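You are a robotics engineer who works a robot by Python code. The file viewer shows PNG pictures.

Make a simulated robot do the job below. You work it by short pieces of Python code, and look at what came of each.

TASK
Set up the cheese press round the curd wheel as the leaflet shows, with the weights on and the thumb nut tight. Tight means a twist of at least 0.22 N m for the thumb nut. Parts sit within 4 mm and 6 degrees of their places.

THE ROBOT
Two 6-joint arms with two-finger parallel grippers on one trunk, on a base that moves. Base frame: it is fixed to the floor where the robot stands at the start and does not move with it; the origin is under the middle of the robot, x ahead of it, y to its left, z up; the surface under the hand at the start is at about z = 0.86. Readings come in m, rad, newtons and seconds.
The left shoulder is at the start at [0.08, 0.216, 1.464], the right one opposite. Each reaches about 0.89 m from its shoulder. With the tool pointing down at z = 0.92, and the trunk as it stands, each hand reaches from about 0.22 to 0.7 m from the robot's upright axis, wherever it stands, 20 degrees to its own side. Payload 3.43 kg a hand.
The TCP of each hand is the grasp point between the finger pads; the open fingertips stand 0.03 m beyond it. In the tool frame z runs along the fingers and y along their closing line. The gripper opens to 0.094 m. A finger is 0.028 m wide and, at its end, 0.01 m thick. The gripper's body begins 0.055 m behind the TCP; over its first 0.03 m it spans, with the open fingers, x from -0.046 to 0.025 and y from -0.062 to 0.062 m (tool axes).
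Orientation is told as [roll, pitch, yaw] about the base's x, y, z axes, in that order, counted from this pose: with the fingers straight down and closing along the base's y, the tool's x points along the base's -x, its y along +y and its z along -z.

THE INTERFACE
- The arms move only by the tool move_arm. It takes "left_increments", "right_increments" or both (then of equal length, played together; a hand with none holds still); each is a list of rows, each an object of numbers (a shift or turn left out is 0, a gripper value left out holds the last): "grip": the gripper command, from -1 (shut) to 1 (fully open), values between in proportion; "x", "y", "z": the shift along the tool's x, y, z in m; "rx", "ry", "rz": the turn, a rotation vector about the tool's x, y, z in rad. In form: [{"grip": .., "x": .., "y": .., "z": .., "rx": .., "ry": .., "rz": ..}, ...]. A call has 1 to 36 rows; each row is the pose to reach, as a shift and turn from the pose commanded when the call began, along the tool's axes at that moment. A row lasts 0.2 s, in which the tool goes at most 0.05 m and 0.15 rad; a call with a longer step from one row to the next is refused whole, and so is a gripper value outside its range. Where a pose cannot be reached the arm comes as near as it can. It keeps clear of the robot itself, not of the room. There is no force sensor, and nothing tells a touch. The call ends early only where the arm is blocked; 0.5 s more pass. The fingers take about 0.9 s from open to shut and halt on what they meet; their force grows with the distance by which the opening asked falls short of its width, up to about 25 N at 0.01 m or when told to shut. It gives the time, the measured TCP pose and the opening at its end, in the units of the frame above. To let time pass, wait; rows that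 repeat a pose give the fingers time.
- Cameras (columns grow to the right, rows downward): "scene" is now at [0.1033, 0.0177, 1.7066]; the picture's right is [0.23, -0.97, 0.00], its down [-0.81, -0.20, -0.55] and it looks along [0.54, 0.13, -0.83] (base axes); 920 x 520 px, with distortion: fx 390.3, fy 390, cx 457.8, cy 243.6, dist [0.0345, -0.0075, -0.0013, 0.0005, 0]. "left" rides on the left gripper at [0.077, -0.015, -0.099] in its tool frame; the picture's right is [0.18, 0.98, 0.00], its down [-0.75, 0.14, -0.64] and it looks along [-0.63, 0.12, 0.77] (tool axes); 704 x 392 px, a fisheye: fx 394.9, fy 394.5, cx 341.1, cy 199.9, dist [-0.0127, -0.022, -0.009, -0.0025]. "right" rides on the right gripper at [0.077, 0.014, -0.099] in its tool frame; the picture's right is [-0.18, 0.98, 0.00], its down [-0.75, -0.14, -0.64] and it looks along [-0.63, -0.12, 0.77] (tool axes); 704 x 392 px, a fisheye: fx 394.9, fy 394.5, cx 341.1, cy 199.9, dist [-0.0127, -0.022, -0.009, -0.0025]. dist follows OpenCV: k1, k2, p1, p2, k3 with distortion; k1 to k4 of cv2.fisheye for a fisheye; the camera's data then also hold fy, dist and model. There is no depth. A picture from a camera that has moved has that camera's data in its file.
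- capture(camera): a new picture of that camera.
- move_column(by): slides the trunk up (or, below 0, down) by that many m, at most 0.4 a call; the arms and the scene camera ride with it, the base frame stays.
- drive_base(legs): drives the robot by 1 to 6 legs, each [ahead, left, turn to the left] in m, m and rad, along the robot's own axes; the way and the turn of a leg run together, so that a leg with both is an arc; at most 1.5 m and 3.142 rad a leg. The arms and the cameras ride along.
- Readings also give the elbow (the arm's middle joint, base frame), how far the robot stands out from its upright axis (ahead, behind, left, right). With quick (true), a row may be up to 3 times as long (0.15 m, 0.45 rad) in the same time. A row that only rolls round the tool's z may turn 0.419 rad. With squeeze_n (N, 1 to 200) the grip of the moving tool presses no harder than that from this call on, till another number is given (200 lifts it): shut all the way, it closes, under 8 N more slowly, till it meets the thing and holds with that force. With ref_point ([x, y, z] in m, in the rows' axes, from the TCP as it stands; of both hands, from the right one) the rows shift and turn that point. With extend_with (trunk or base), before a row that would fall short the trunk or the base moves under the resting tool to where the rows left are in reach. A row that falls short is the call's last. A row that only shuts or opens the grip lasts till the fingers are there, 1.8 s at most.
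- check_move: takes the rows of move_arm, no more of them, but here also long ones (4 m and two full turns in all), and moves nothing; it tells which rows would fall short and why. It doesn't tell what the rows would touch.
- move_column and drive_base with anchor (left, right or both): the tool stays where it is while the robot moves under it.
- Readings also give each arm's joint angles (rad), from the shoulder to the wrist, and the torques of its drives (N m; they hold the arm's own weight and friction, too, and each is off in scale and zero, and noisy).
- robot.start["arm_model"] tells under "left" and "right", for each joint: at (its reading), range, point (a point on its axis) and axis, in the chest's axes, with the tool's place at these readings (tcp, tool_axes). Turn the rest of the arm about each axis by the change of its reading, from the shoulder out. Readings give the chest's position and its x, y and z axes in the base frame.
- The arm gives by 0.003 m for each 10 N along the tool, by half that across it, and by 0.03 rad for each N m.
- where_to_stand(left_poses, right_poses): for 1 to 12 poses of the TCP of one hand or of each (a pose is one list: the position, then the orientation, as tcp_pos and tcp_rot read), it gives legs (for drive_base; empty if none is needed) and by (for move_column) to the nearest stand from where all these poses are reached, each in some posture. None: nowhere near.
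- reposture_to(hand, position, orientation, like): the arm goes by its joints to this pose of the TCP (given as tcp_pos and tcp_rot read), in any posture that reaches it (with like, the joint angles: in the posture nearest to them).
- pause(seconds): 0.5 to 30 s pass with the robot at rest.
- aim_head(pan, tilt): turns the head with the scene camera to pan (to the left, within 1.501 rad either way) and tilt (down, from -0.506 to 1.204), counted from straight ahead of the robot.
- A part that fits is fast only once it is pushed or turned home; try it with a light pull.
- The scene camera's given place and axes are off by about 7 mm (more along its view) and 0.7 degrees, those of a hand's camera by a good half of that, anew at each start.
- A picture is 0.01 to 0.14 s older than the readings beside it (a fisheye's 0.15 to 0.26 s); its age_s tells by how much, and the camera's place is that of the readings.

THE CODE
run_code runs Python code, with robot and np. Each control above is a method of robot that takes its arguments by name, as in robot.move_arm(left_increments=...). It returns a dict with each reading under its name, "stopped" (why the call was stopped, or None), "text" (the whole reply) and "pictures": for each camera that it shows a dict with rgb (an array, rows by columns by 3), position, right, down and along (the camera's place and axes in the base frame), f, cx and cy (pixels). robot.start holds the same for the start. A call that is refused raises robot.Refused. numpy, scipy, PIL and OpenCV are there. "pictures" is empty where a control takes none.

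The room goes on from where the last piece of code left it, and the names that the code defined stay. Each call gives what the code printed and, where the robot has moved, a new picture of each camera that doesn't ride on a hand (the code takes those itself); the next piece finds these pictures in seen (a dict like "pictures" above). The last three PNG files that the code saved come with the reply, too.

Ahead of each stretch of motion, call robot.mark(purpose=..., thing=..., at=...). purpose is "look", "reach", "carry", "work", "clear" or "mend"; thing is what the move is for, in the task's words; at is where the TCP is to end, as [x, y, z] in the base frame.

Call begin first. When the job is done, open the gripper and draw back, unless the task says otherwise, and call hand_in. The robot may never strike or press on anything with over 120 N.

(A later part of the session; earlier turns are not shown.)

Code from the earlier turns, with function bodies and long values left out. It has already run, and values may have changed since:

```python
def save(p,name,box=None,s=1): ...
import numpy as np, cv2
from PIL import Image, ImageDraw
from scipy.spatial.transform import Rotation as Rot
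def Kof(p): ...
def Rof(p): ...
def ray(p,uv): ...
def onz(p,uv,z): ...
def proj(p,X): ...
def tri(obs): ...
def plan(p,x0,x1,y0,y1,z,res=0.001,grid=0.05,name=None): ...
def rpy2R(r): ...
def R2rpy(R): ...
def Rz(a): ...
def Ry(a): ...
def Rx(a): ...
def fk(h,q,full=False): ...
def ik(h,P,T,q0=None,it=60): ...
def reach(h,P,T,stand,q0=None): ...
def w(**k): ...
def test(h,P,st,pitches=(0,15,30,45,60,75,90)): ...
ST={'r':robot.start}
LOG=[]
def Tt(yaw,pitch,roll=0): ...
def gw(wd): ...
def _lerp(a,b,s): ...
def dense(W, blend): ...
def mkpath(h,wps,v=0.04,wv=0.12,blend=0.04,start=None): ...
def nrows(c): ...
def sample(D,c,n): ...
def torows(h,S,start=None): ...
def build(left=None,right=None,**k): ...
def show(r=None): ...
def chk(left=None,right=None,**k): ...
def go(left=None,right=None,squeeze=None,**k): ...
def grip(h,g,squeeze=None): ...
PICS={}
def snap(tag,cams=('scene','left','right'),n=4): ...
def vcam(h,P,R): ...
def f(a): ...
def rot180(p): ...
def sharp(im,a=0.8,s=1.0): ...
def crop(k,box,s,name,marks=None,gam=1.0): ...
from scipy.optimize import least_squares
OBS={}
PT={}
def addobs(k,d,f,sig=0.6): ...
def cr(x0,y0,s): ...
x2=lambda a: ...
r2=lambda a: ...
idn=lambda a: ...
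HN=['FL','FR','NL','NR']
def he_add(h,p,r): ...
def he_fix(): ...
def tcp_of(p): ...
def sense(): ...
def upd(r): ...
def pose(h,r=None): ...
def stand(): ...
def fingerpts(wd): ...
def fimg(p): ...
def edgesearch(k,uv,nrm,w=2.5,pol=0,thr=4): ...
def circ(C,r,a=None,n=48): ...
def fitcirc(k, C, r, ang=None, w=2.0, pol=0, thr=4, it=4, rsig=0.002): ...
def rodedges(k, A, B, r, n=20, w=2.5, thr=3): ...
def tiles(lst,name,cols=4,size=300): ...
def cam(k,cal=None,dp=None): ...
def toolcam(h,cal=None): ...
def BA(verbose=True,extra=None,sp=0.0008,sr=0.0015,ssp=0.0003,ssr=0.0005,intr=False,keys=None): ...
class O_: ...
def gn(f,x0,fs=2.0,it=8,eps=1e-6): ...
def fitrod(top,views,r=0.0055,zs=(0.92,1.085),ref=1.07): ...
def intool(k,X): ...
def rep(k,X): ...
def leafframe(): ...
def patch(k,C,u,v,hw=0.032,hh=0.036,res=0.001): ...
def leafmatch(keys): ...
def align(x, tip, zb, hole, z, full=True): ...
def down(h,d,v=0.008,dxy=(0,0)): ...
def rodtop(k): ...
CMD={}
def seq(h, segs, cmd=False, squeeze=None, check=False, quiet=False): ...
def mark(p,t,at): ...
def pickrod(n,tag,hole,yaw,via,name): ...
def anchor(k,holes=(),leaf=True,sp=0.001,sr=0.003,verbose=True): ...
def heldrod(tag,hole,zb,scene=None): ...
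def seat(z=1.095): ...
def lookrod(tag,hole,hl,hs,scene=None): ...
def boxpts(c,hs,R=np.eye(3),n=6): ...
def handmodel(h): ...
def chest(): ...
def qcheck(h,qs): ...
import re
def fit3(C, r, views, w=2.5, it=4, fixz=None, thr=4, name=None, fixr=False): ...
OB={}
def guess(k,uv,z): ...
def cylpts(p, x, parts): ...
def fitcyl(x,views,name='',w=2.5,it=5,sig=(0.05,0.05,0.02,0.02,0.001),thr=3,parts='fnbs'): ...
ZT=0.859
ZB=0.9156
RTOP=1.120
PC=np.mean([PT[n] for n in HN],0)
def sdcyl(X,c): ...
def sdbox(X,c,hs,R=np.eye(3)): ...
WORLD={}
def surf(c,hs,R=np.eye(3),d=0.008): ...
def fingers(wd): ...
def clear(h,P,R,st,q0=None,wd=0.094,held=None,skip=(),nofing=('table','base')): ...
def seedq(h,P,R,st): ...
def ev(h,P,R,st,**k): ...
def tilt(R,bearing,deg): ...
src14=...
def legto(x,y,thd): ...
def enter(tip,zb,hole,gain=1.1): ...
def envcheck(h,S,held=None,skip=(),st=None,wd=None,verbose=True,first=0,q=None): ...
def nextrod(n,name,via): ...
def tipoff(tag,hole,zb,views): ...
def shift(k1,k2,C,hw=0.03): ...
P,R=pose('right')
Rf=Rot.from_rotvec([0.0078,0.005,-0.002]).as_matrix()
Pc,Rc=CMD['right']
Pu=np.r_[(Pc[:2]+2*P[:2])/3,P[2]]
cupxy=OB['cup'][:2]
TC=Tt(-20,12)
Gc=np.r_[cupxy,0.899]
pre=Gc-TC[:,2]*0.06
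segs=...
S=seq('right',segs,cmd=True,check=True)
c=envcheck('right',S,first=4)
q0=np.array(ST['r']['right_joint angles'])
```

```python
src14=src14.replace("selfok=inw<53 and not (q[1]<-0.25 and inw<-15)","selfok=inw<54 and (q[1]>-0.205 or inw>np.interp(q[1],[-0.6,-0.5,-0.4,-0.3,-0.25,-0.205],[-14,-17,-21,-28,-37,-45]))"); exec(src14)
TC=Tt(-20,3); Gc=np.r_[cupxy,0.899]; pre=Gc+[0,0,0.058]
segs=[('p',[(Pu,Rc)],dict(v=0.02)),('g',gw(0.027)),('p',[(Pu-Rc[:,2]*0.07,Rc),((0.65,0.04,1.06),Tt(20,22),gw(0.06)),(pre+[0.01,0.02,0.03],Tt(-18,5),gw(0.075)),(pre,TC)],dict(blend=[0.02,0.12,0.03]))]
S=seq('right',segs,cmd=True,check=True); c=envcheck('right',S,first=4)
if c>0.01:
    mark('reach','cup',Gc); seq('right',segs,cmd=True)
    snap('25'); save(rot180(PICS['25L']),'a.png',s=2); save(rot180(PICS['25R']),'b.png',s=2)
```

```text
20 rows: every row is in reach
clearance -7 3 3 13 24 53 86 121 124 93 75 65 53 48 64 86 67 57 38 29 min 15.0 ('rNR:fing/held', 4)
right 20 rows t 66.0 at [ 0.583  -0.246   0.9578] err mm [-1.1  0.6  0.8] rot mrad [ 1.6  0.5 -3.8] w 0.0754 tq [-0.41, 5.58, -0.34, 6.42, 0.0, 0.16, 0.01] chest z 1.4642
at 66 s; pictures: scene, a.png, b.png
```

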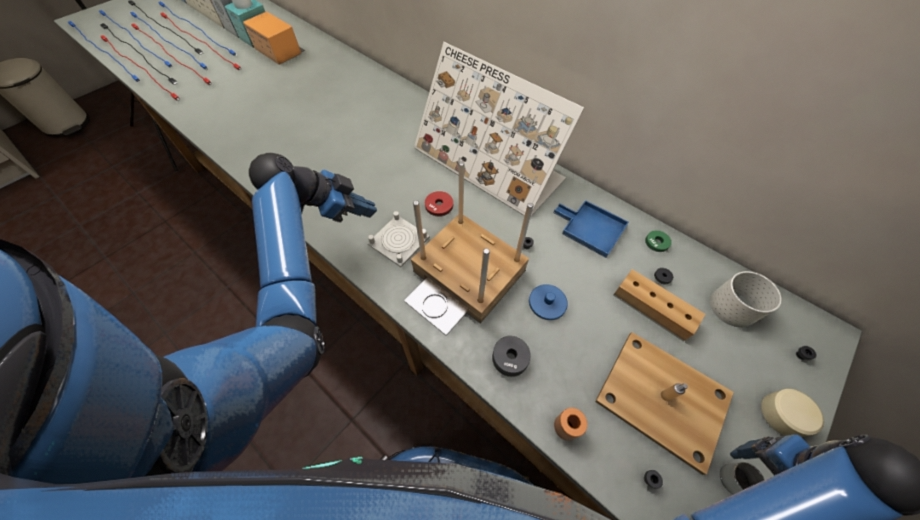

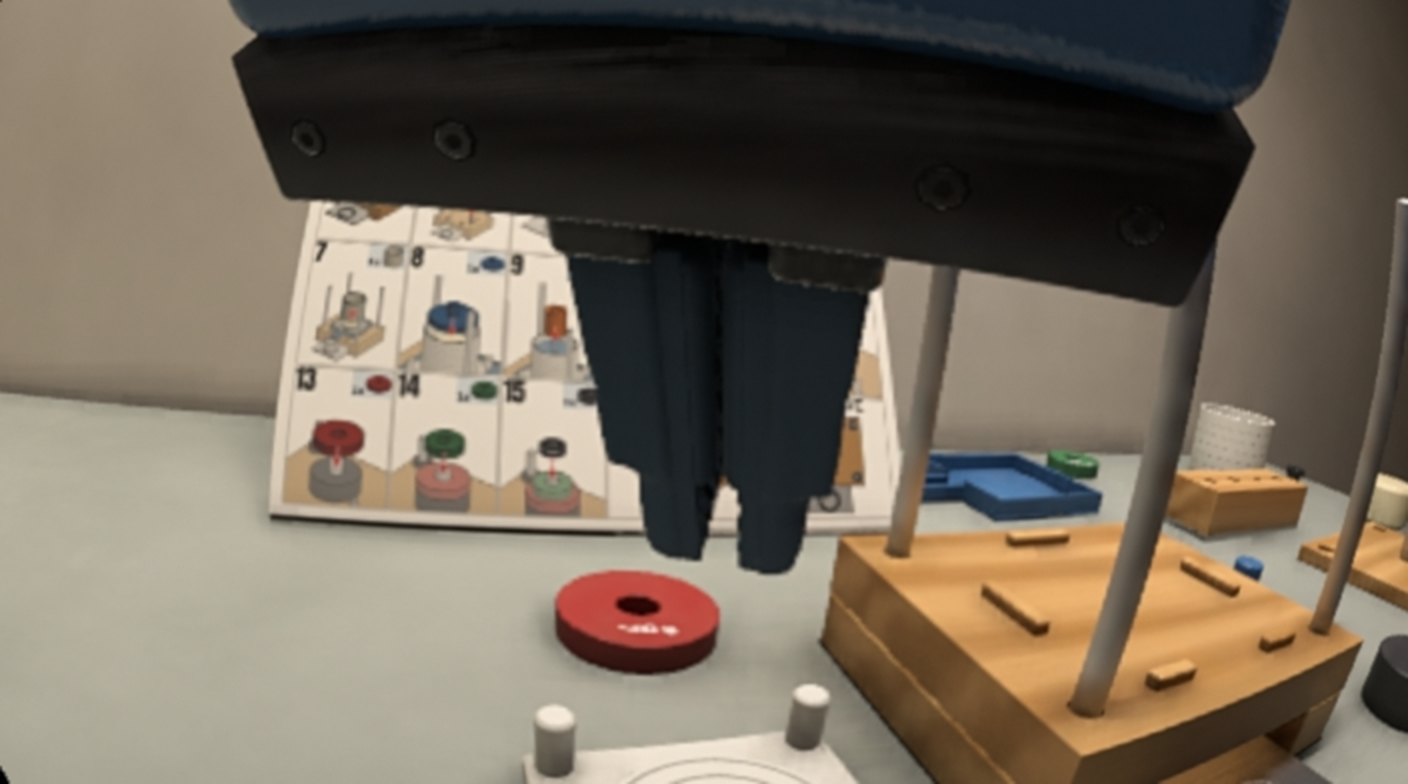

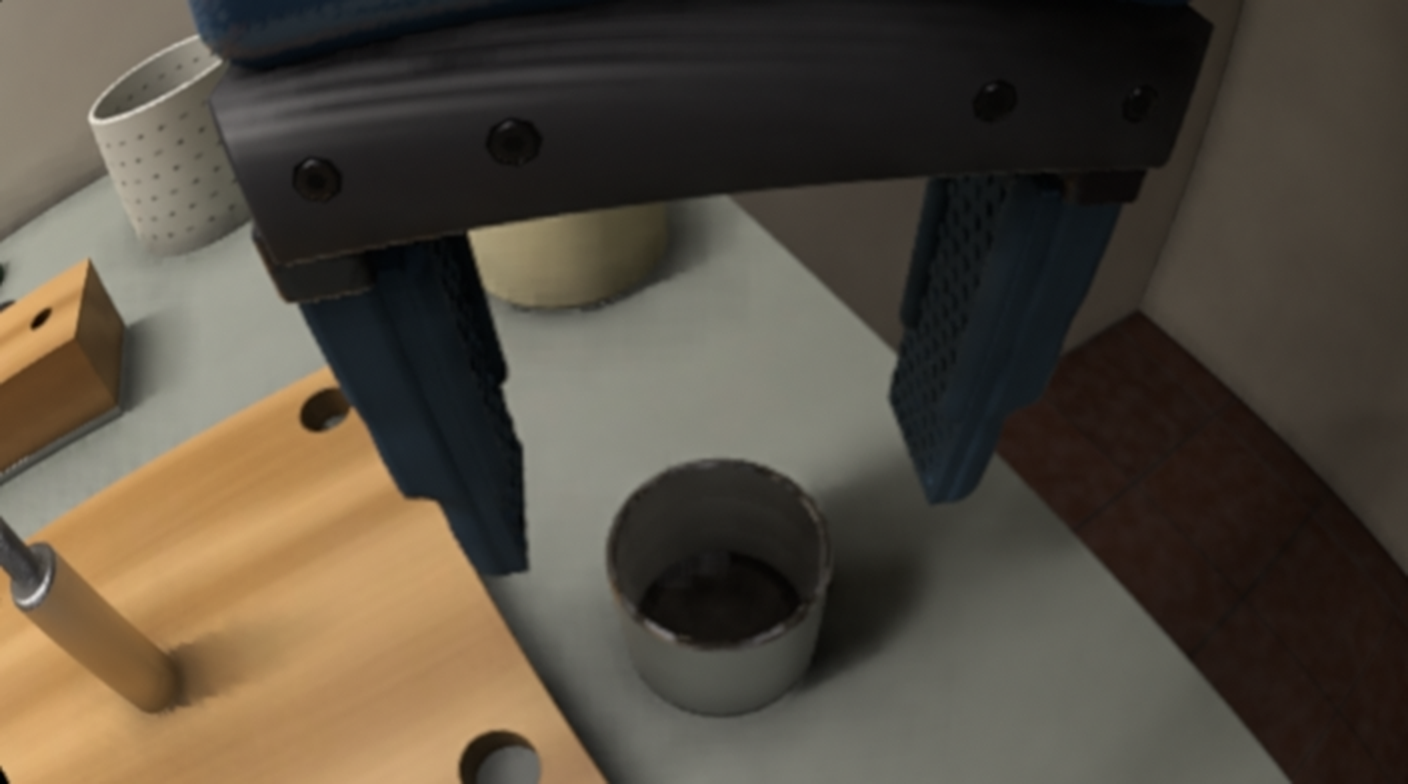

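```python
print(tri([(cam('1S'),cr(250,130,5)(np.array([1327,524.]))),(cam('13S'),cr(500,190,5)(np.array([374,703.]))),(cam('3L'),r2(np.array([1394,483.])))]))
for i,(p,r,g) in enumerate(S): print(i,p,np.round(np.degrees(R2rpy(r))),round(g,2))
print(LOG[-1])
a=crop('24S',(540,280,780,500),3,None); b=crop('25S',(540,280,780,500),3,None); Image.fromarray(np.hstack([a,b])).save('a.png')
```

```text
(array([0.6388, 0.0036, 0.9513]), [array([0. , 0.5]), array([-0. , -0.1]), array([0.3, 0.5])])
0 [0.5333 0.3063 1.0983] [  1. -36.  58.] -1.0
1 [0.5333 0.3063 1.0983] [  1. -36.  58.] -0.43
2 [0.5268 0.2955 1.1157] [  1. -36.  58.] -0.43
3 [0.5158 0.2746 1.1465] [  1. -36.  57.] -0.42
4 [0.5299 0.2412 1.1426] [  1. -34.  52.] -0.33
5 [0.5487 0.2096 1.1297] [  1. -32.  47.] -0.24
6 [0.5676 0.178  1.1167] [  2. -30.  42.] -0.14
7 [0.5865 0.1464 1.1037] [  2. -28.  37.] -0.05
8 [0.6043 0.1142 1.0907] [  1. -26.  32.] 0.05
9 [0.6185 0.0803 1.0778] [  1. -24.  26.] 0.14
10 [0.6279 0.0446 1.0652] [  1. -22.  21.] 0.22
11 [0.6326 0.0079 1.053 ] [  1. -20.  15.] 0.29
12 [ 0.6324 -0.0293  1.0415] [  1. -18.  10.] 0.35
13 [ 0.6275 -0.0665  1.0309] [  1. -15.   4.] 0.4
14 [ 0.62   -0.1034  1.0207] [  1. -13.  -1.] 0.45
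15 [ 0.6122 -0.1403  1.0106] [  1. -10.  -6.] 0.49
16 [ 0.6045 -0.1772  1.0005] [  1.  -8. -11.] 0.54
17 [ 0.5966 -0.2137  0.9894] [  0.  -6. -16.] 0.58
18 [ 0.5883 -0.2382  0.9695] [  0.  -4. -19.] 0.6
19 [ 0.5842 -0.2465  0.957 ] [ -0.  -3. -20.] 0.6
t: 66.0
left_tcp_pos: [0.4953, 0.6235, 1.0217]
left_tcp_rot: [0.002, -0.695, -0.43]
left_gripper_width: 0.0055
left_joint angles: [0.508, 0.379, 0.0, 1.428, 0.688, -1.653, -1.302]
left_joint torques: [0.24, 15.4, 0.4, 7.43, 0.72, 0.27, -0.01]
left_elbow: [0.2014, 0.4134, 1.1427]
right_tcp_pos: [0.5822, -0.2453, 0.9589]
right_tcp_rot: [-0.001, -0.051, -0.354]
right_gripper_width: 0.0754
right_joint angles: [0.937, -0.148, 0.0, 2.037, 0.005, -1.836, -0.105]
right_joint torques: [-0.41, 5.58, -0.34, 6.42, 0.0, 0.16, 0.01]
right_elbow: [0.2915, -0.1031, 1.099]
right joints allow a turn about the tool's z of: [2.967, -2.793]
trunk travel left (down, up): [-0.795, 0.045]
robot x, y, heading: [0.1332, 0.0435, 0.478]
stands out: [0.614, 0.405, 0.516, 0.511]
chest position: [0.1365, 0.0431, 1.4642]
chest axes: [[0.8875, 0.4609, -0.0002], [-0.4609, 0.8875, 0.0001], [0.0002, 0.0, 1.0]]
head pan, tilt: [0.236, 0.984]
at 66 s; pictures: a.png
```

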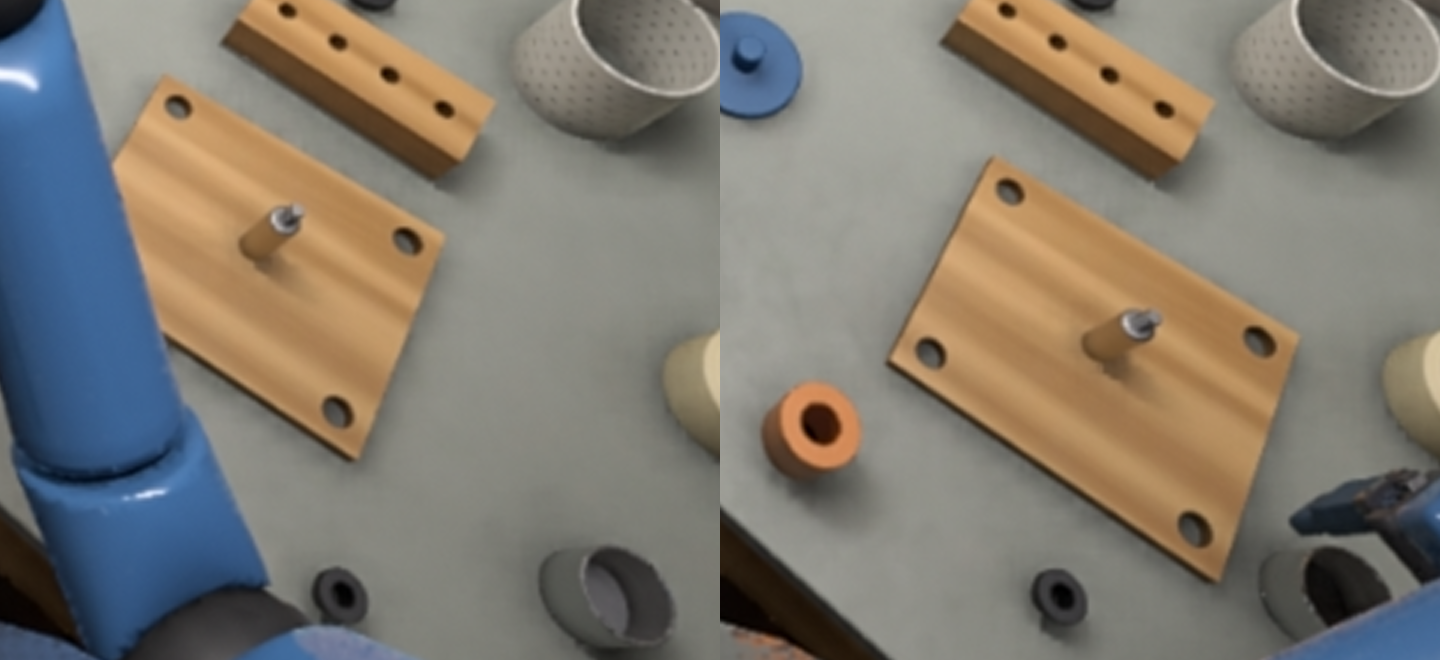

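```python
for n in ('bFL','bFR','bNR','bNL'): OBS.pop(('25S',n),None)
anchor('25S'); anchor('25L')
f_=cr(540,280,3); BH={}
for n,uv in dict(bFL=(1009-720,191),bFR=(1260-720,341),bNR=(1194-720,527),bNL=(930-720,352)).items():
    o=fitcirc('25S',onz(cam('25S'),f_(np.array(uv,float)),0.8735),0.0095,pol=1); BH[n]=o['c']; print(n,o['c'],o['c']-PT[n],o['share'])
def poseof(Pts,Ref):
    a=np.array(Pts)[:,:2]; b=np.array(Ref)[:,:2]; a0=a-a.mean(0); b0=b-b.mean(0)
    return a.mean(0),np.arctan2((b0[:,0]*a0[:,1]-b0[:,1]*a0[:,0]).sum(),(a0*b0).sum())
REF=np.array([(0.068,0.085),(0.068,-0.085),(-0.068,0.085),(-0.068,-0.085)])
bc,ba=poseof([BH[n] for n in ('bFL','bFR','bNL','bNR')],REF); print(bc,np.degrees(ba),poseof([PT[n] for n in ('bFL','bFR','bNL','bNR')],REF),poseof([PT[n] for n in HN],REF))
WORLD['board']=('b',np.r_[bc,0.866],np.array([0.088,0.105,0.008]),Rz(ba)); WORLD['spindle']=('c',(*bc,0.953,0.01,0.87))
for C in ((0.44,0.455,0.861),(0.44,0.335,0.861),(0.6,0.46,0.92),(0.6,0.33,0.92),(0.667,0.395,0.92),(0.535,0.43,0.92)): print(C,shift('20S','25S',C,0.025))
for n,C in dict(curd=(0.753,-0.273,0.9),mould=(0.92,-0.12,0.94),foll=(0.655,0.2,0.87),spacer=(0.458,0.026,0.92),black=(0.494,0.189,0.89),tray=(0.91,0.28,0.87),nut=(0.882,0.037,0.87),rack=(0.8,0.03,0.9),plate=(0.55,0.59,0.87)).items(): print(n,shift('14S' if n not in('black','foll') else '20S','25S',C,0.035))
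TL=[]; cupR=fitcyl(OB['cup'],[('25R','fnbs')],'cup',sig=(.05,.05,.003,.002,.0005),w=5); tiles(TL,'a.png',1,500)
```

```text
25S anchored on 18 [] [ 0.   0.1  0.1 -0.3  0.2  0.1] res px 0.05
25L anchored on 6 [] [ 0.7 -0.2  0.3  0.6  2.2 -1.8] res px 0.06
bFL [0.6926 0.0011 0.8735] [-0.0051 -0.0929  0.0007] 1.0
bFR [ 0.7074 -0.1687  0.8735] [-0.0071 -0.0937  0.0006] 1.0
bNR [ 0.5716 -0.1804  0.8735] [-0.0046 -0.0927 -0.003 ] 1.0
bNL [ 0.5567 -0.0107  0.8735] [-0.0052 -0.0917  0.0005] 1.0
[ 0.6321 -0.0897] 4.9758858833906885 (array([0.6376, 0.0031]), np.float64(0.09255401559792892)) (array([0.6006, 0.3947]), np.float64(0.013059351476151504))
(0.44, 0.455, 0.861) (np.float64(-0.5), np.float64(-2.5), 0.996)
(0.44, 0.335, 0.861) (np.float64(0.0), np.float64(-1.5), 0.998)
(0.6, 0.46, 0.92) (np.float64(-0.5), np.float64(-1.0), 0.987)
(0.6, 0.33, 0.92) (np.float64(0.5), np.float64(-1.5), 0.317)
(0.667, 0.395, 0.92) (np.float64(-0.5), np.float64(-0.5), 0.987)
(0.535, 0.43, 0.92) (np.float64(-0.5), np.float64(-1.5), 0.996)
curd (np.float64(0.0), np.float64(-0.5), 0.998)
mould (np.float64(-0.5), np.float64(-0.5), 0.998)
foll (np.float64(0.0), np.float64(-0.5), 0.998)
spacer (np.float64(-6.0), np.float64(6.0), 0.317)
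black (np.float64(0.0), np.float64(-0.5), 0.994)
tray (np.float64(0.0), np.float64(-0.5), 0.997)
nut (np.float64(0.0), np.float64(-0.5), 0.999)
rack (np.float64(0.0), np.float64(-0.5), 0.999)
plate (np.float64(0.0), np.float64(0.0), 0.975)
cup      [ 0.5837 -0.2453  0.9029  0.0246  0.8594] rms 0.3 [('25R', 60)]
at 66 s; pictures: a.png
```

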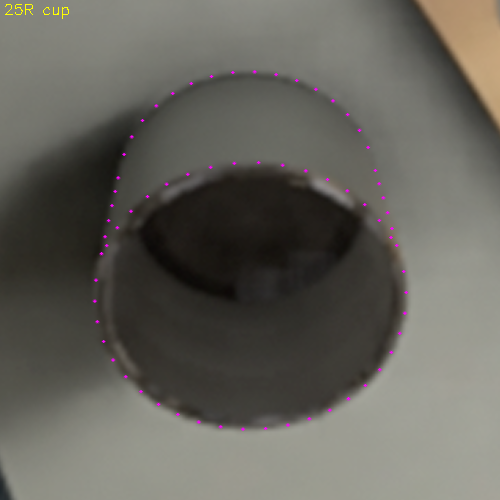

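```python
def moveholes(c,a):
    global PC,PA
    PC=np.r_[c,ZB]; PA=a
    for n,r_ in zip(HN,REF):
        PT[n+'2']=np.r_[c+Rz(a)[:2,:2]@r_,ZB]; WORLD['r'+n]=('c',(*PT[n+'2'][:2],RTOP,0.008,ZB))
    WORLD['base']=('b',np.r_[c,0.887],np.array([0.089,0.105,0.0286]),Rz(a))
def inpress(x,y,z): return np.r_[PC[:2]+Rz(PA)[:2,:2]@[x,y],z]
moveholes(np.array([0.6004,0.394]),0.019)
def cylshape(C,r,z0,z1,P,R):
    X=np.vstack([circ((C[0],C[1],z),r,n=24) for z in np.linspace(z0,z1,4)]); return (X-P)@R
Gc=np.r_[cupR[:2],0.912]
held=cylshape(cupR,0.0247,ZT,0.902,Gc,TC)
ringc=inpress(-0.1255,0,0); TD=Tt(10,3); over=np.r_[ringc[:2],0.912+0.022]
carry=[('p',[(Gc+[0,0,0.065],TC),((0.635,-0.13,1.045),Tt(-8,14)),((0.56,0.13,1.03),Tt(5,14)),((0.452,0.27,0.985),Tt(10,5)),(over+[-0.005,0,0.03],TD),(over,TD)],dict(blend=[0.03,0.08,0.1,0.06,0.02]))]
seq('right',[('p',[(Gc,TC,gw(0.068))],dict(v=0.03)),('g',-1)],squeeze=15)
S=seq('right',carry,check=True); c=envcheck('right',S,held=held,skip=('cup',),wd=0.05)
print(ST['r']['right_gripper_width'])
if c>0.008 and 0.044<ST['r']['right_gripper_width']<0.056:
    mark('carry','cup',over-[0,0,0.02]); seq('right',carry)
    snap('26'); save(rot180(PICS['26L']),'a.png',s=2); save(rot180(PICS['26R']),'b.png',s=2)
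```

```text
right 4 rows t 68.7 at [ 0.5853 -0.2463  0.912 ] err mm [ 1.6 -1.   0. ] rot mrad [-7.5 -4.4  8.1] w 0.0485 tq [-0.03, 5.12, -0.36, 7.01, -0.01, 0.1, -0.04] chest z 1.4642
21 rows: every row is in reach
clearance 23 48 69 56 32 31 35 46 77 107 104 86 73 61 42 32 27 21 33 42 41 min 21.1 ('rNR:hand', 17)
0.0485
right 21 rows t 73.4 at [0.4763 0.3937 0.9375] err mm [1.4 2.1 3.5] rot mrad [ 3.3 -5.6 -9.7] w 0.0485 tq [0.24, 16.97, -0.44, 7.35, -0.08, 0.04, -0.1] chest z 1.4642
at 73 s; pictures: scene, a.png, b.png
```

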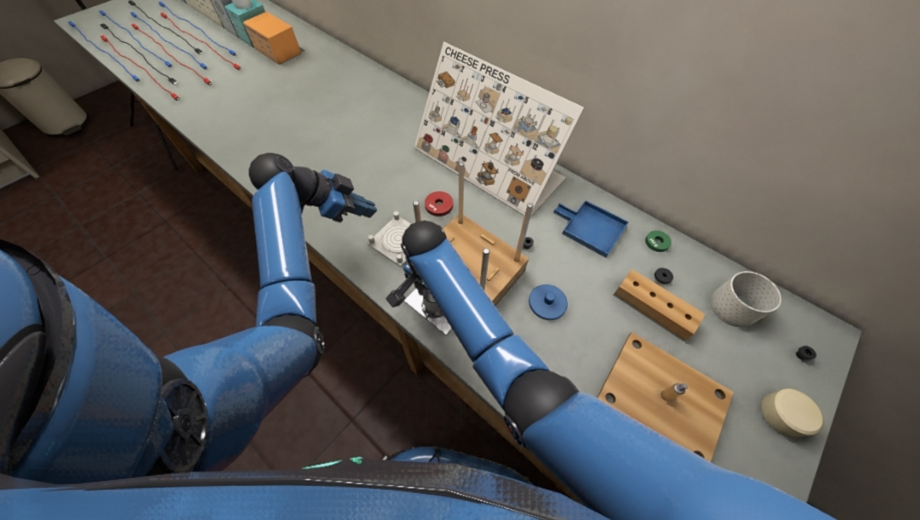

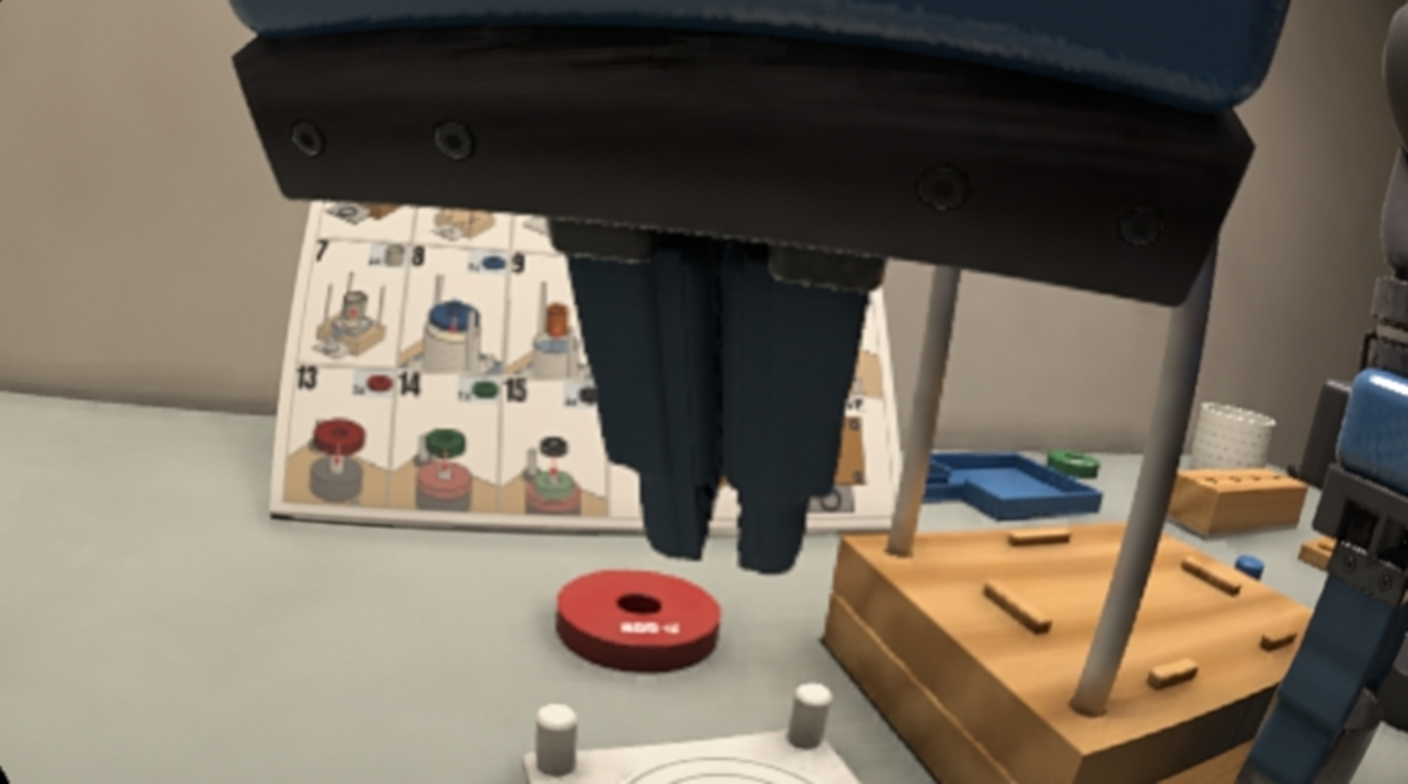

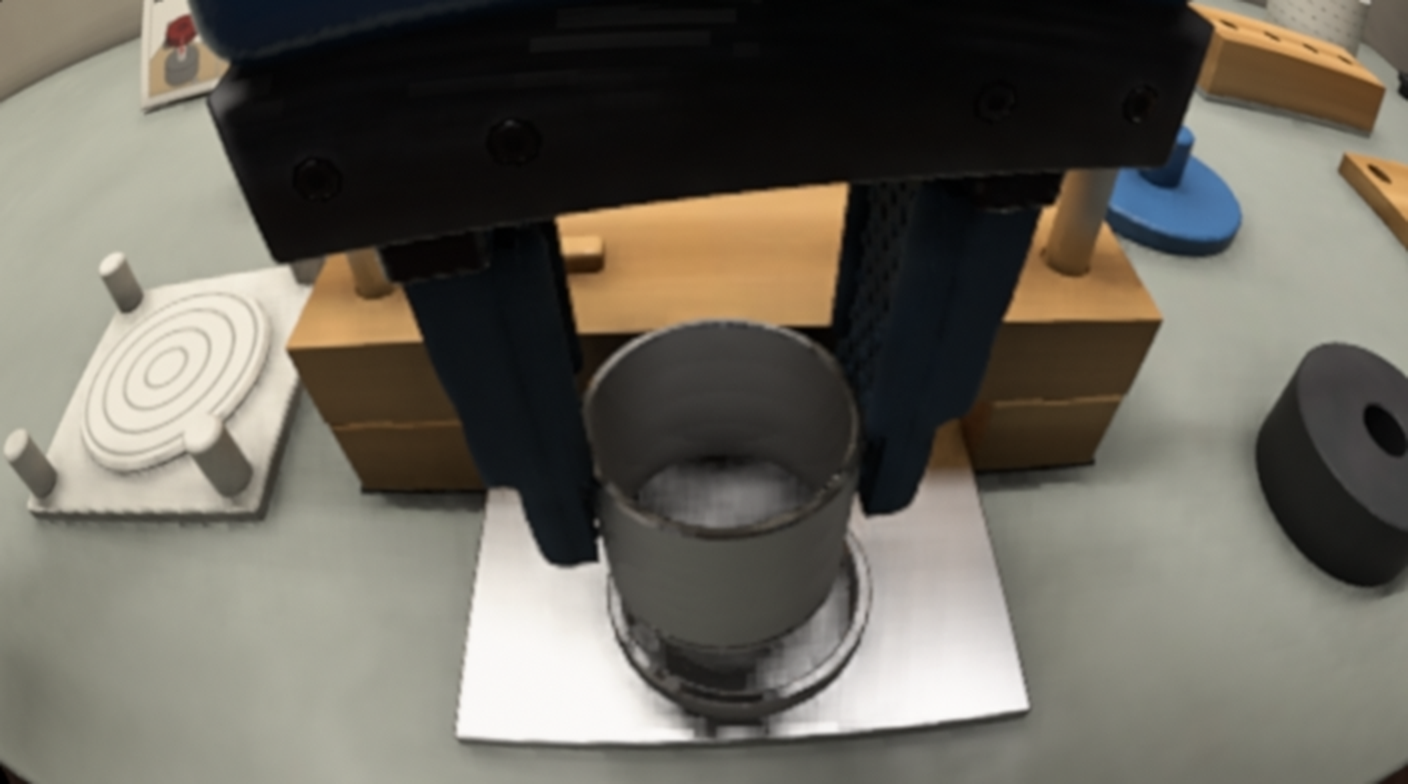

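```python
TL=[]
P,R=pose('right')
cupH=fitcyl((P[0],P[1],P[2]-0.009,0.0246,P[2]-0.0526),[('26R','fnbs')],'cup',sig=(.05,.05,.003,.0002,.003),w=4)
rg0=fitcyl((0.4748,0.3937,0.868,0.029,0.862),[('0L','fbs')],'ring0',sig=(.05,.05,.002,.003,.0005),w=2)
rg=fitcyl((0.4748,0.392,0.868,0.029,0.862),[('26R','bs')],'ring',sig=(.05,.05,.002,.003,.0005),w=4)
a=crop('26R',(240,0,440,200),6,None,np.r_[proj(cam('26R'),circ(rg[:3],rg[3],n=36)),proj(cam('26R'),circ((*rg[:2],rg[4]),rg[3],n=36)),proj(cam('26R'),cylpts(cam('26R'),cupH,'fnbs')[0])],gam=0.7)[::-1,::-1]
Image.fromarray(a).save('b.png'); tiles(TL,'a.png',3,450)
for n,uv,z in (('cNL',(288,348),ZB),('cNR',(1161,321),ZB),('mNL',(457,740),0.862),('mNR',(1030,712),0.862)): print(n,onz(cam('26R'),r2(np.array(uv,float)),z),PT[n])
```

```text
cup      [0.4765 0.3936 0.9285 0.0246 0.8823] rms 0.35 [('26R', 43)]
ring0    [0.4743 0.3939 0.8683 0.0292 0.862 ] rms 0.5 [('0L', 47)]
ring     [0.474  0.3921 0.868  0.0286 0.862 ] rms 0.32 [('26R', 20)]
cNL [0.5098 0.496  0.9156] [0.5095 0.4981 0.9143]
cNR [0.5124 0.2868 0.9156] [0.5131 0.2884 0.9144]
mNL [0.4375 0.4546 0.862 ] [0.438  0.4575 0.862 ]
mNR [0.4402 0.3247 0.862 ] [0.4408 0.3281 0.8589]
at 73 s; pictures: b.png, a.png
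```

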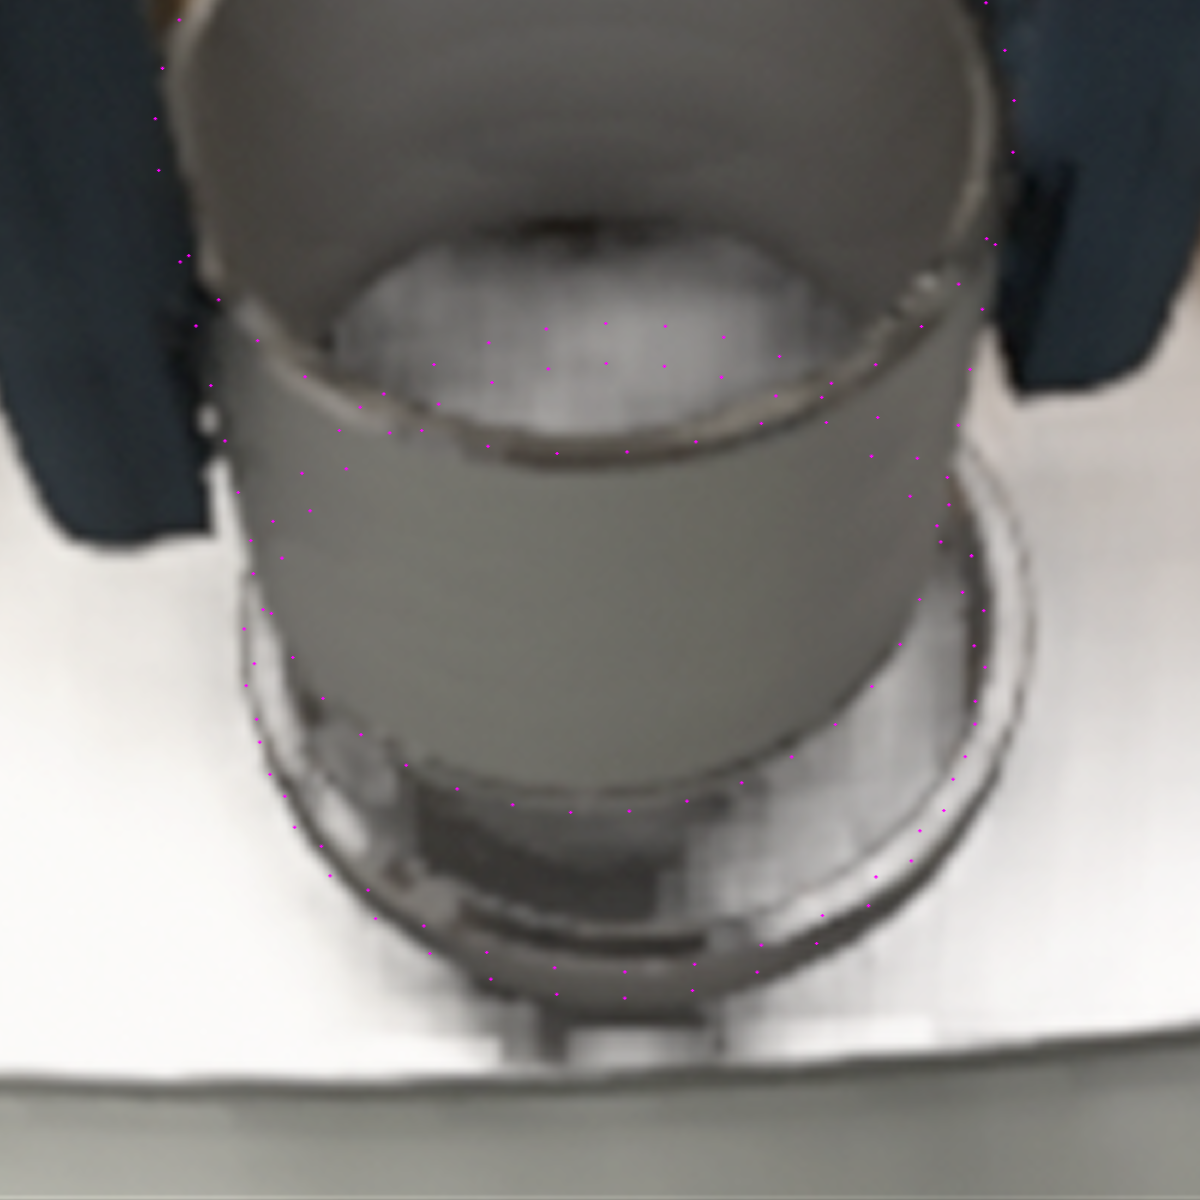

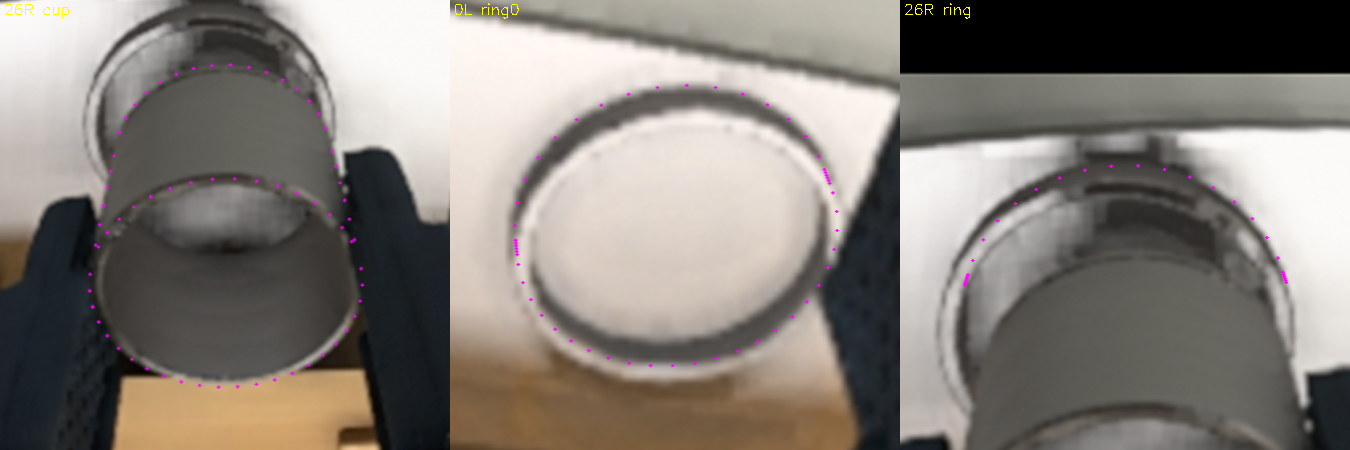

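```python
def circfit(X):
    A=np.c_[2*X[:,:2],np.ones(len(X))]; s=np.linalg.lstsq(A,(X[:,:2]**2).sum(1),rcond=None)[0]; r=np.sqrt(s[2]+s[:2]@s[:2]); return s[:2],r,np.round((np.linalg.norm(X[:,:2]-s[:2],axis=1)-r)*1000,1)
f_=lambda a:np.array([440,200])-(np.array(a,float)+1)/6
for z in (0.867,0.869):
    print(circfit(onz(cam('26R'),f_([(243,620),(1035,610),(625,957),(900,868),(330,850),(1000,490),(1010,730)]),z)),circfit(onz(cam('26R'),f_([(992,600),(620,925),(860,855),(280,620),(960,480),(350,800)]),z)))
print(circfit(onz(cam('26R'),f_([(575,1003),(880,912),(330,865),(1000,775),(270,775)]),0.862)))
for z in (0.926,0.9275): print(circfit(onz(cam('26R'),np.r_[f_([(170,110),(997,110),(575,470),(270,355),(900,365)]),[r2(np.array([725,320.]))]],z)))
```

```text
(array([0.4774, 0.3904]), np.float64(0.031001711243257568), array([-0.3,  0.4, -0.4, -0.3,  0.7, -0.2,  0.1])) (array([0.4773, 0.3903]), np.float64(0.027932390596967848), array([-0.1,  0.1, -0.1, -0.1,  0.1,  0. ]))
(array([0.4763, 0.3905]), np.float64(0.03062258106137678), array([-0.3,  0.4, -0.4, -0.3,  0.7, -0.2,  0.1])) (array([0.4762, 0.3903]), np.float64(0.02759079615258025), array([-0.1,  0.1, -0.1, -0.1,  0.1,  0. ]))
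(array([0.4757, 0.3906]), np.float64(0.030609662183190545), array([ 0.5, -0.6, -0.3,  0.3,  0.1]))
(array([0.4774, 0.3935]), np.float64(0.024627550014076075), array([-0.3, -0.7,  0.3, -0.2,  0.4,  0.4]))
(array([0.4761, 0.3935]), np.float64(0.024274183985862546), array([-0.3, -0.7,  0.3, -0.2,  0.4,  0.4]))
at 73 s; pictures: none, as the robot has not moved
```

```python
P,R=pose('right'); A=P+[-0.001,-0.0031,-0.010]
seq('right',[('p',[(A,R),(A+[0,0,-0.013],R)],dict(v=0.008,blend=0.004))])
snap('27',('right',)); save(rot180(PICS['27R']),'b.png',s=2)
```

```text
right 5 rows t 74.6 at [0.4741 0.3908 0.919 ] err mm [-1.2  0.2  4.5] rot mrad [1.1 1.2 0.1] w 0.0485 tq [0.9, 13.3, -0.45, 3.97, -0.19, 0.15, -0.03] chest z 1.4635
at 75 s; pictures: scene, b.png
```

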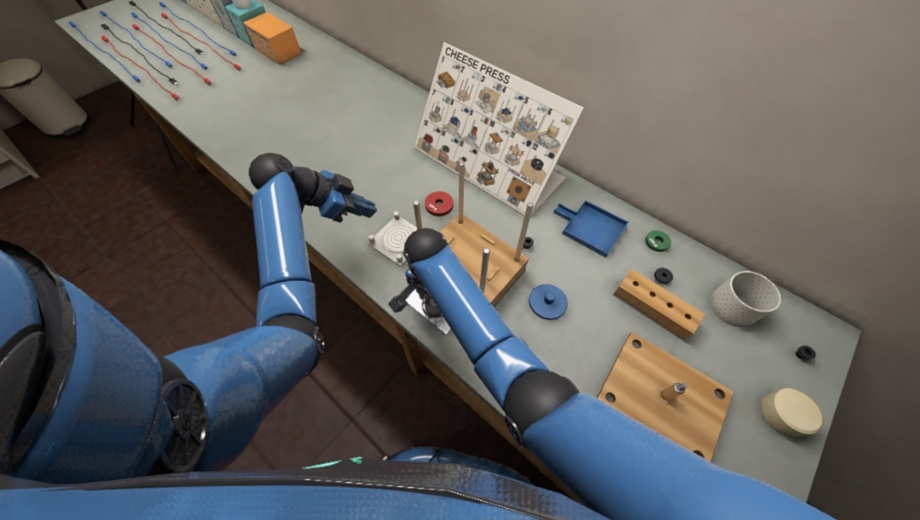

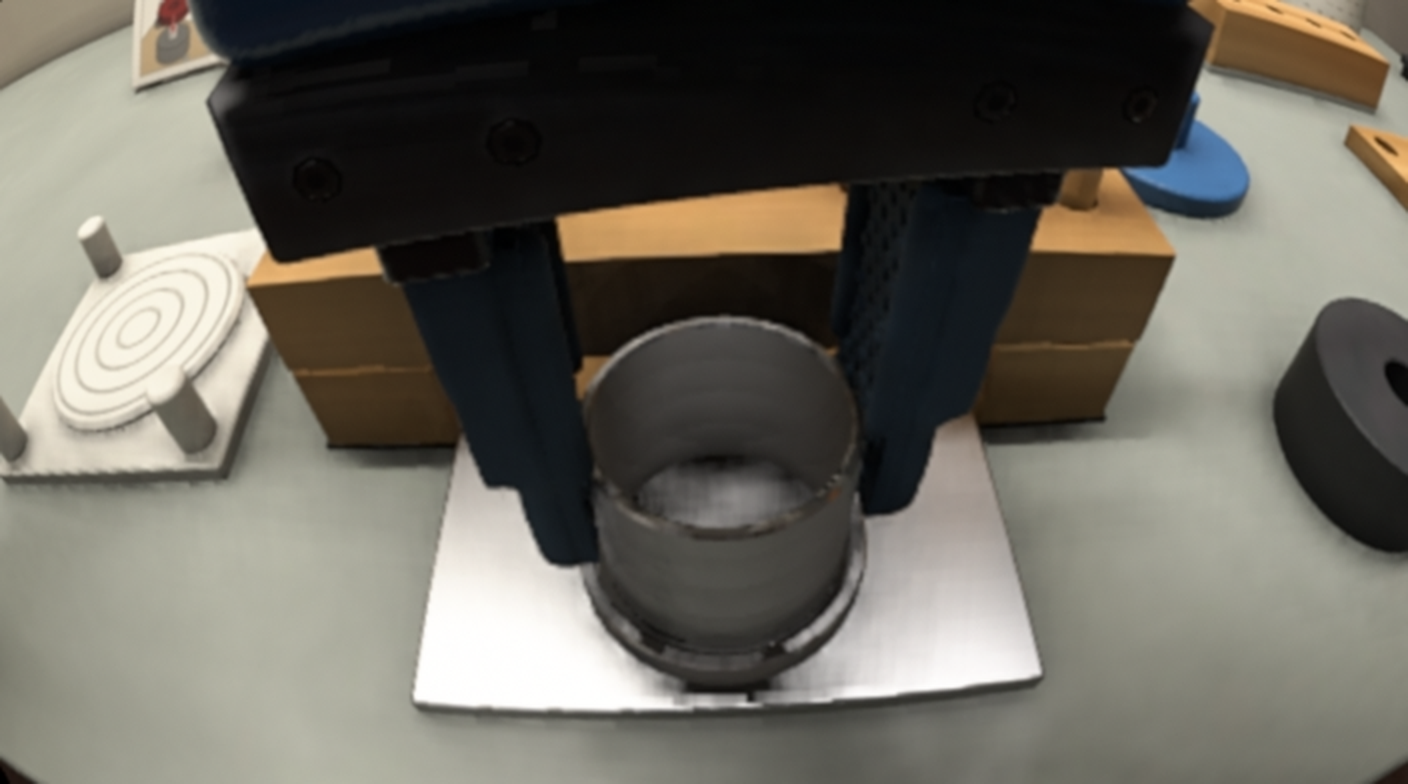

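```python
a=crop('27R',(240,20,440,220),6,None,gam=0.6)[::-1,::-1]; Image.fromarray(a).save('b.png')
print(ST['r']['right_tcp_pos'])
for n,uv,z in (('cNL',(248,286),ZB),('cNR',(1173,255),ZB),('mNL',(413,704),0.862),('mNR',(1042,677),0.862)): print(n,onz(cam('27R'),r2(np.array(uv,float)),z))
print(tri([(cam('26R'),r2(np.array([457,740.]))),(cam('0L'),OBS[('0L','mNL')][0])]))
```

```text
[0.4748, 0.3915, 0.9178]
cNL [0.5092 0.4973 0.9156]
cNR [0.5124 0.2869 0.9156]
mNL [0.4369 0.4559 0.862 ]
mNR [0.4397 0.3252 0.862 ]
(array([0.4347, 0.4524, 0.8694]), [array([ 1.3, -1.2]), array([-0.9,  0.5])])
at 75 s; pictures: b.png
```

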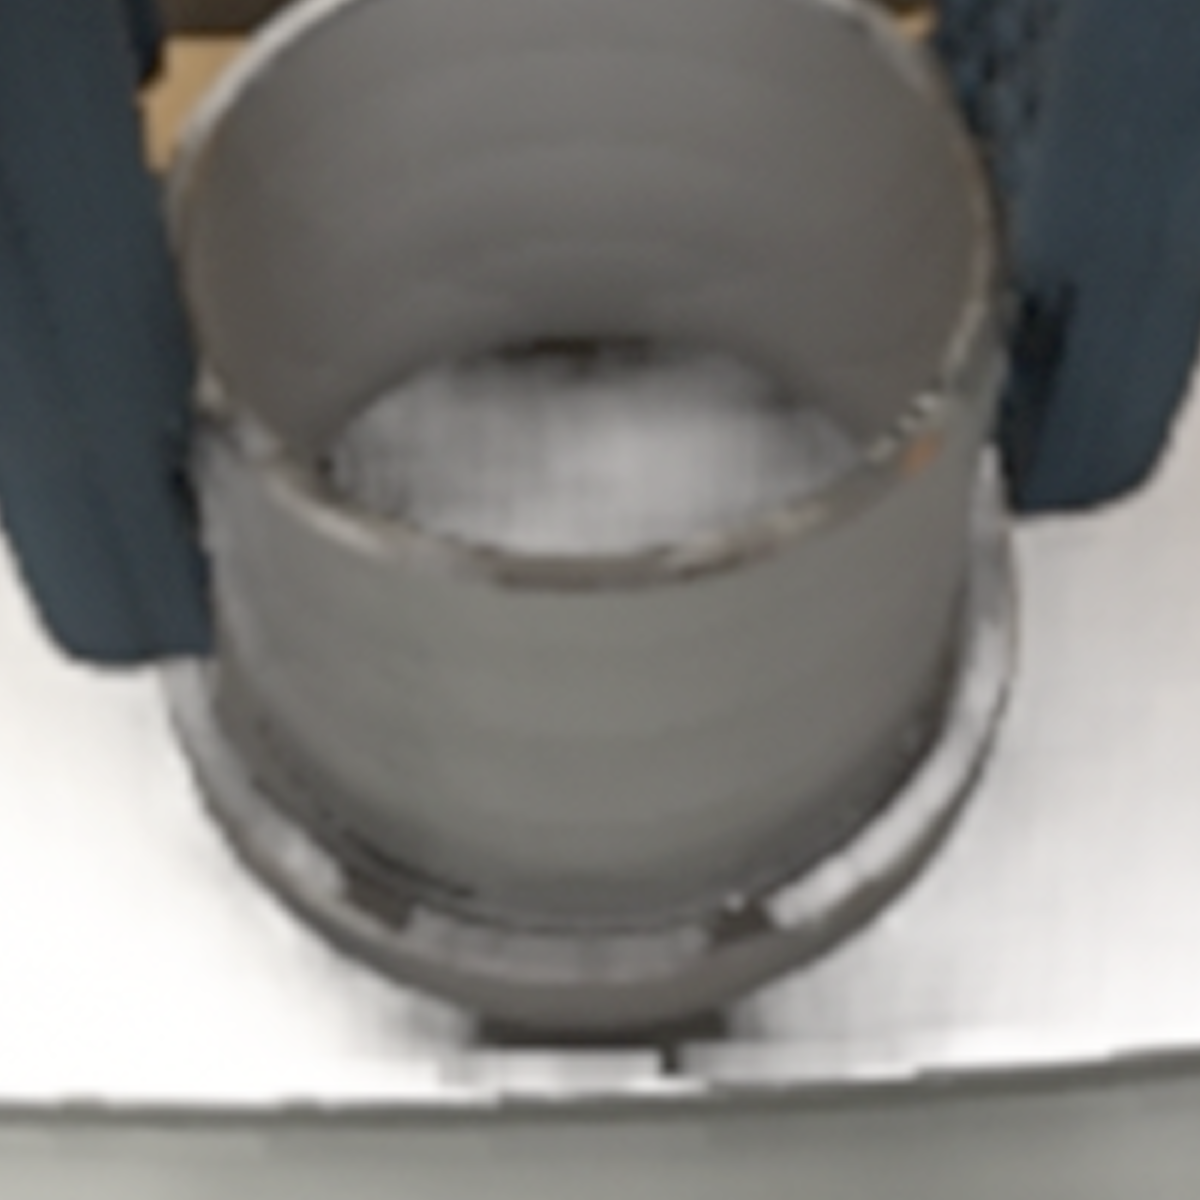

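```python
src15='''
from scipy.spatial import ConvexHull
def fitsegs(fn,x0,sig,views,name='',w=2.5,it=5,thr=4,ns=10,tile=True):
    # fn(x,k) -> array (m,2,3) of segments
    x0=np.array(x0,float); x=x0.copy(); T=np.linspace(0.1,0.9,ns)[None,:,None]
    pts=lambda y,k,dt=0:(lambda G:(G[:,:1]+(G[:,1:]-G[:,:1])*(T+dt)).reshape(-1,3))(np.array(fn(y,k)))
    for t in range(it):
        D=[]
        for k in views:
            p=cam(k); uv=proj(p,pts(x,k)); tg=proj(p,pts(x,k,0.01))-uv; n=np.c_[tg[:,1],-tg[:,0]]; n/=np.linalg.norm(n,axis=1,keepdims=True)+1e-12
            off,ok,st=edgesearch(k,uv,n,w if t<it-2 else min(w,1.5),0,thr)
            if ok.sum()>2: D.append((k,p,ok,(uv+n*off[:,None])[ok],n[ok]))
        f=lambda y:np.concatenate([((proj(p,pts(y,k)[ok]).reshape(-1,2)-E)*n).sum(1) for k,p,ok,E,n in D]+[(y-x0)/np.array(sig)])
        o=least_squares(f,x,loss='cauchy',f_scale=0.5,x_scale=0.001); x=o.x
    print('%-8s'%name,x,'rms',round(float(np.sqrt(np.median(o.fun**2))*1.48),2),[(d[0],len(d[3])) for d in D])
    if tile:
      for k in views:
        uv=proj(cam(k),pts(x,k)); c=(uv.max(0)+uv.min(0))/2; TL.append((k,c,max(10,np.abs(uv-c).max()*1.3),uv,k+' '+name))
    return x
def boxc(c,a,hx,hy,z0,z1):
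    return np.array([np.r_[np.array(c)+Rz(a)[:2,:2]@[sx*hx,sy*hy],z] for z in (z0,z1) for sx,sy in ((1,1),(1,-1),(-1,-1),(-1,1))])
_H={}
def outline(Cn,k,key):
    if (k,key) not in _H: _H[(k,key)]=ConvexHull(proj(cam(k),Cn)).vertices
    v=_H[(k,key)]; return [(Cn[a],Cn[b]) for a,b in zip(v,np.roll(v,-1))]
'''
open('segs.py','w').write(src15); exec(src15)
TL=[]
tr=fitsegs(lambda x,k:outline(boxc(x[:2],x[2],x[3],x[4],ZT,x[5]),k,'tray'),(0.912,0.228,0.082,0.06,0.0625,0.877),(.02,.02,.1,.01,.01,.01),['1S','13S','25S','1L','2L','1R'],'tray')
tiles(TL,'a.png',3,450)
Image.fromarray(plan(cam('25S'),0.49,0.71,0.27,0.52,ZB+0.006,0.00025,0.02)).save('b.png')
Image.fromarray(crop('25L',(40,20,280,150),6,None)[::-1,::-1]).save('c.png')
```

```text
tray     [0.9105 0.2266 0.0792 0.0615 0.0615 0.8762] rms 0.22 [('1S', 58), ('13S', 60), ('25S', 58), ('1L', 57), ('2L', 58), ('1R', 59)]
at 75 s; pictures: a.png, b.png, c.png
```

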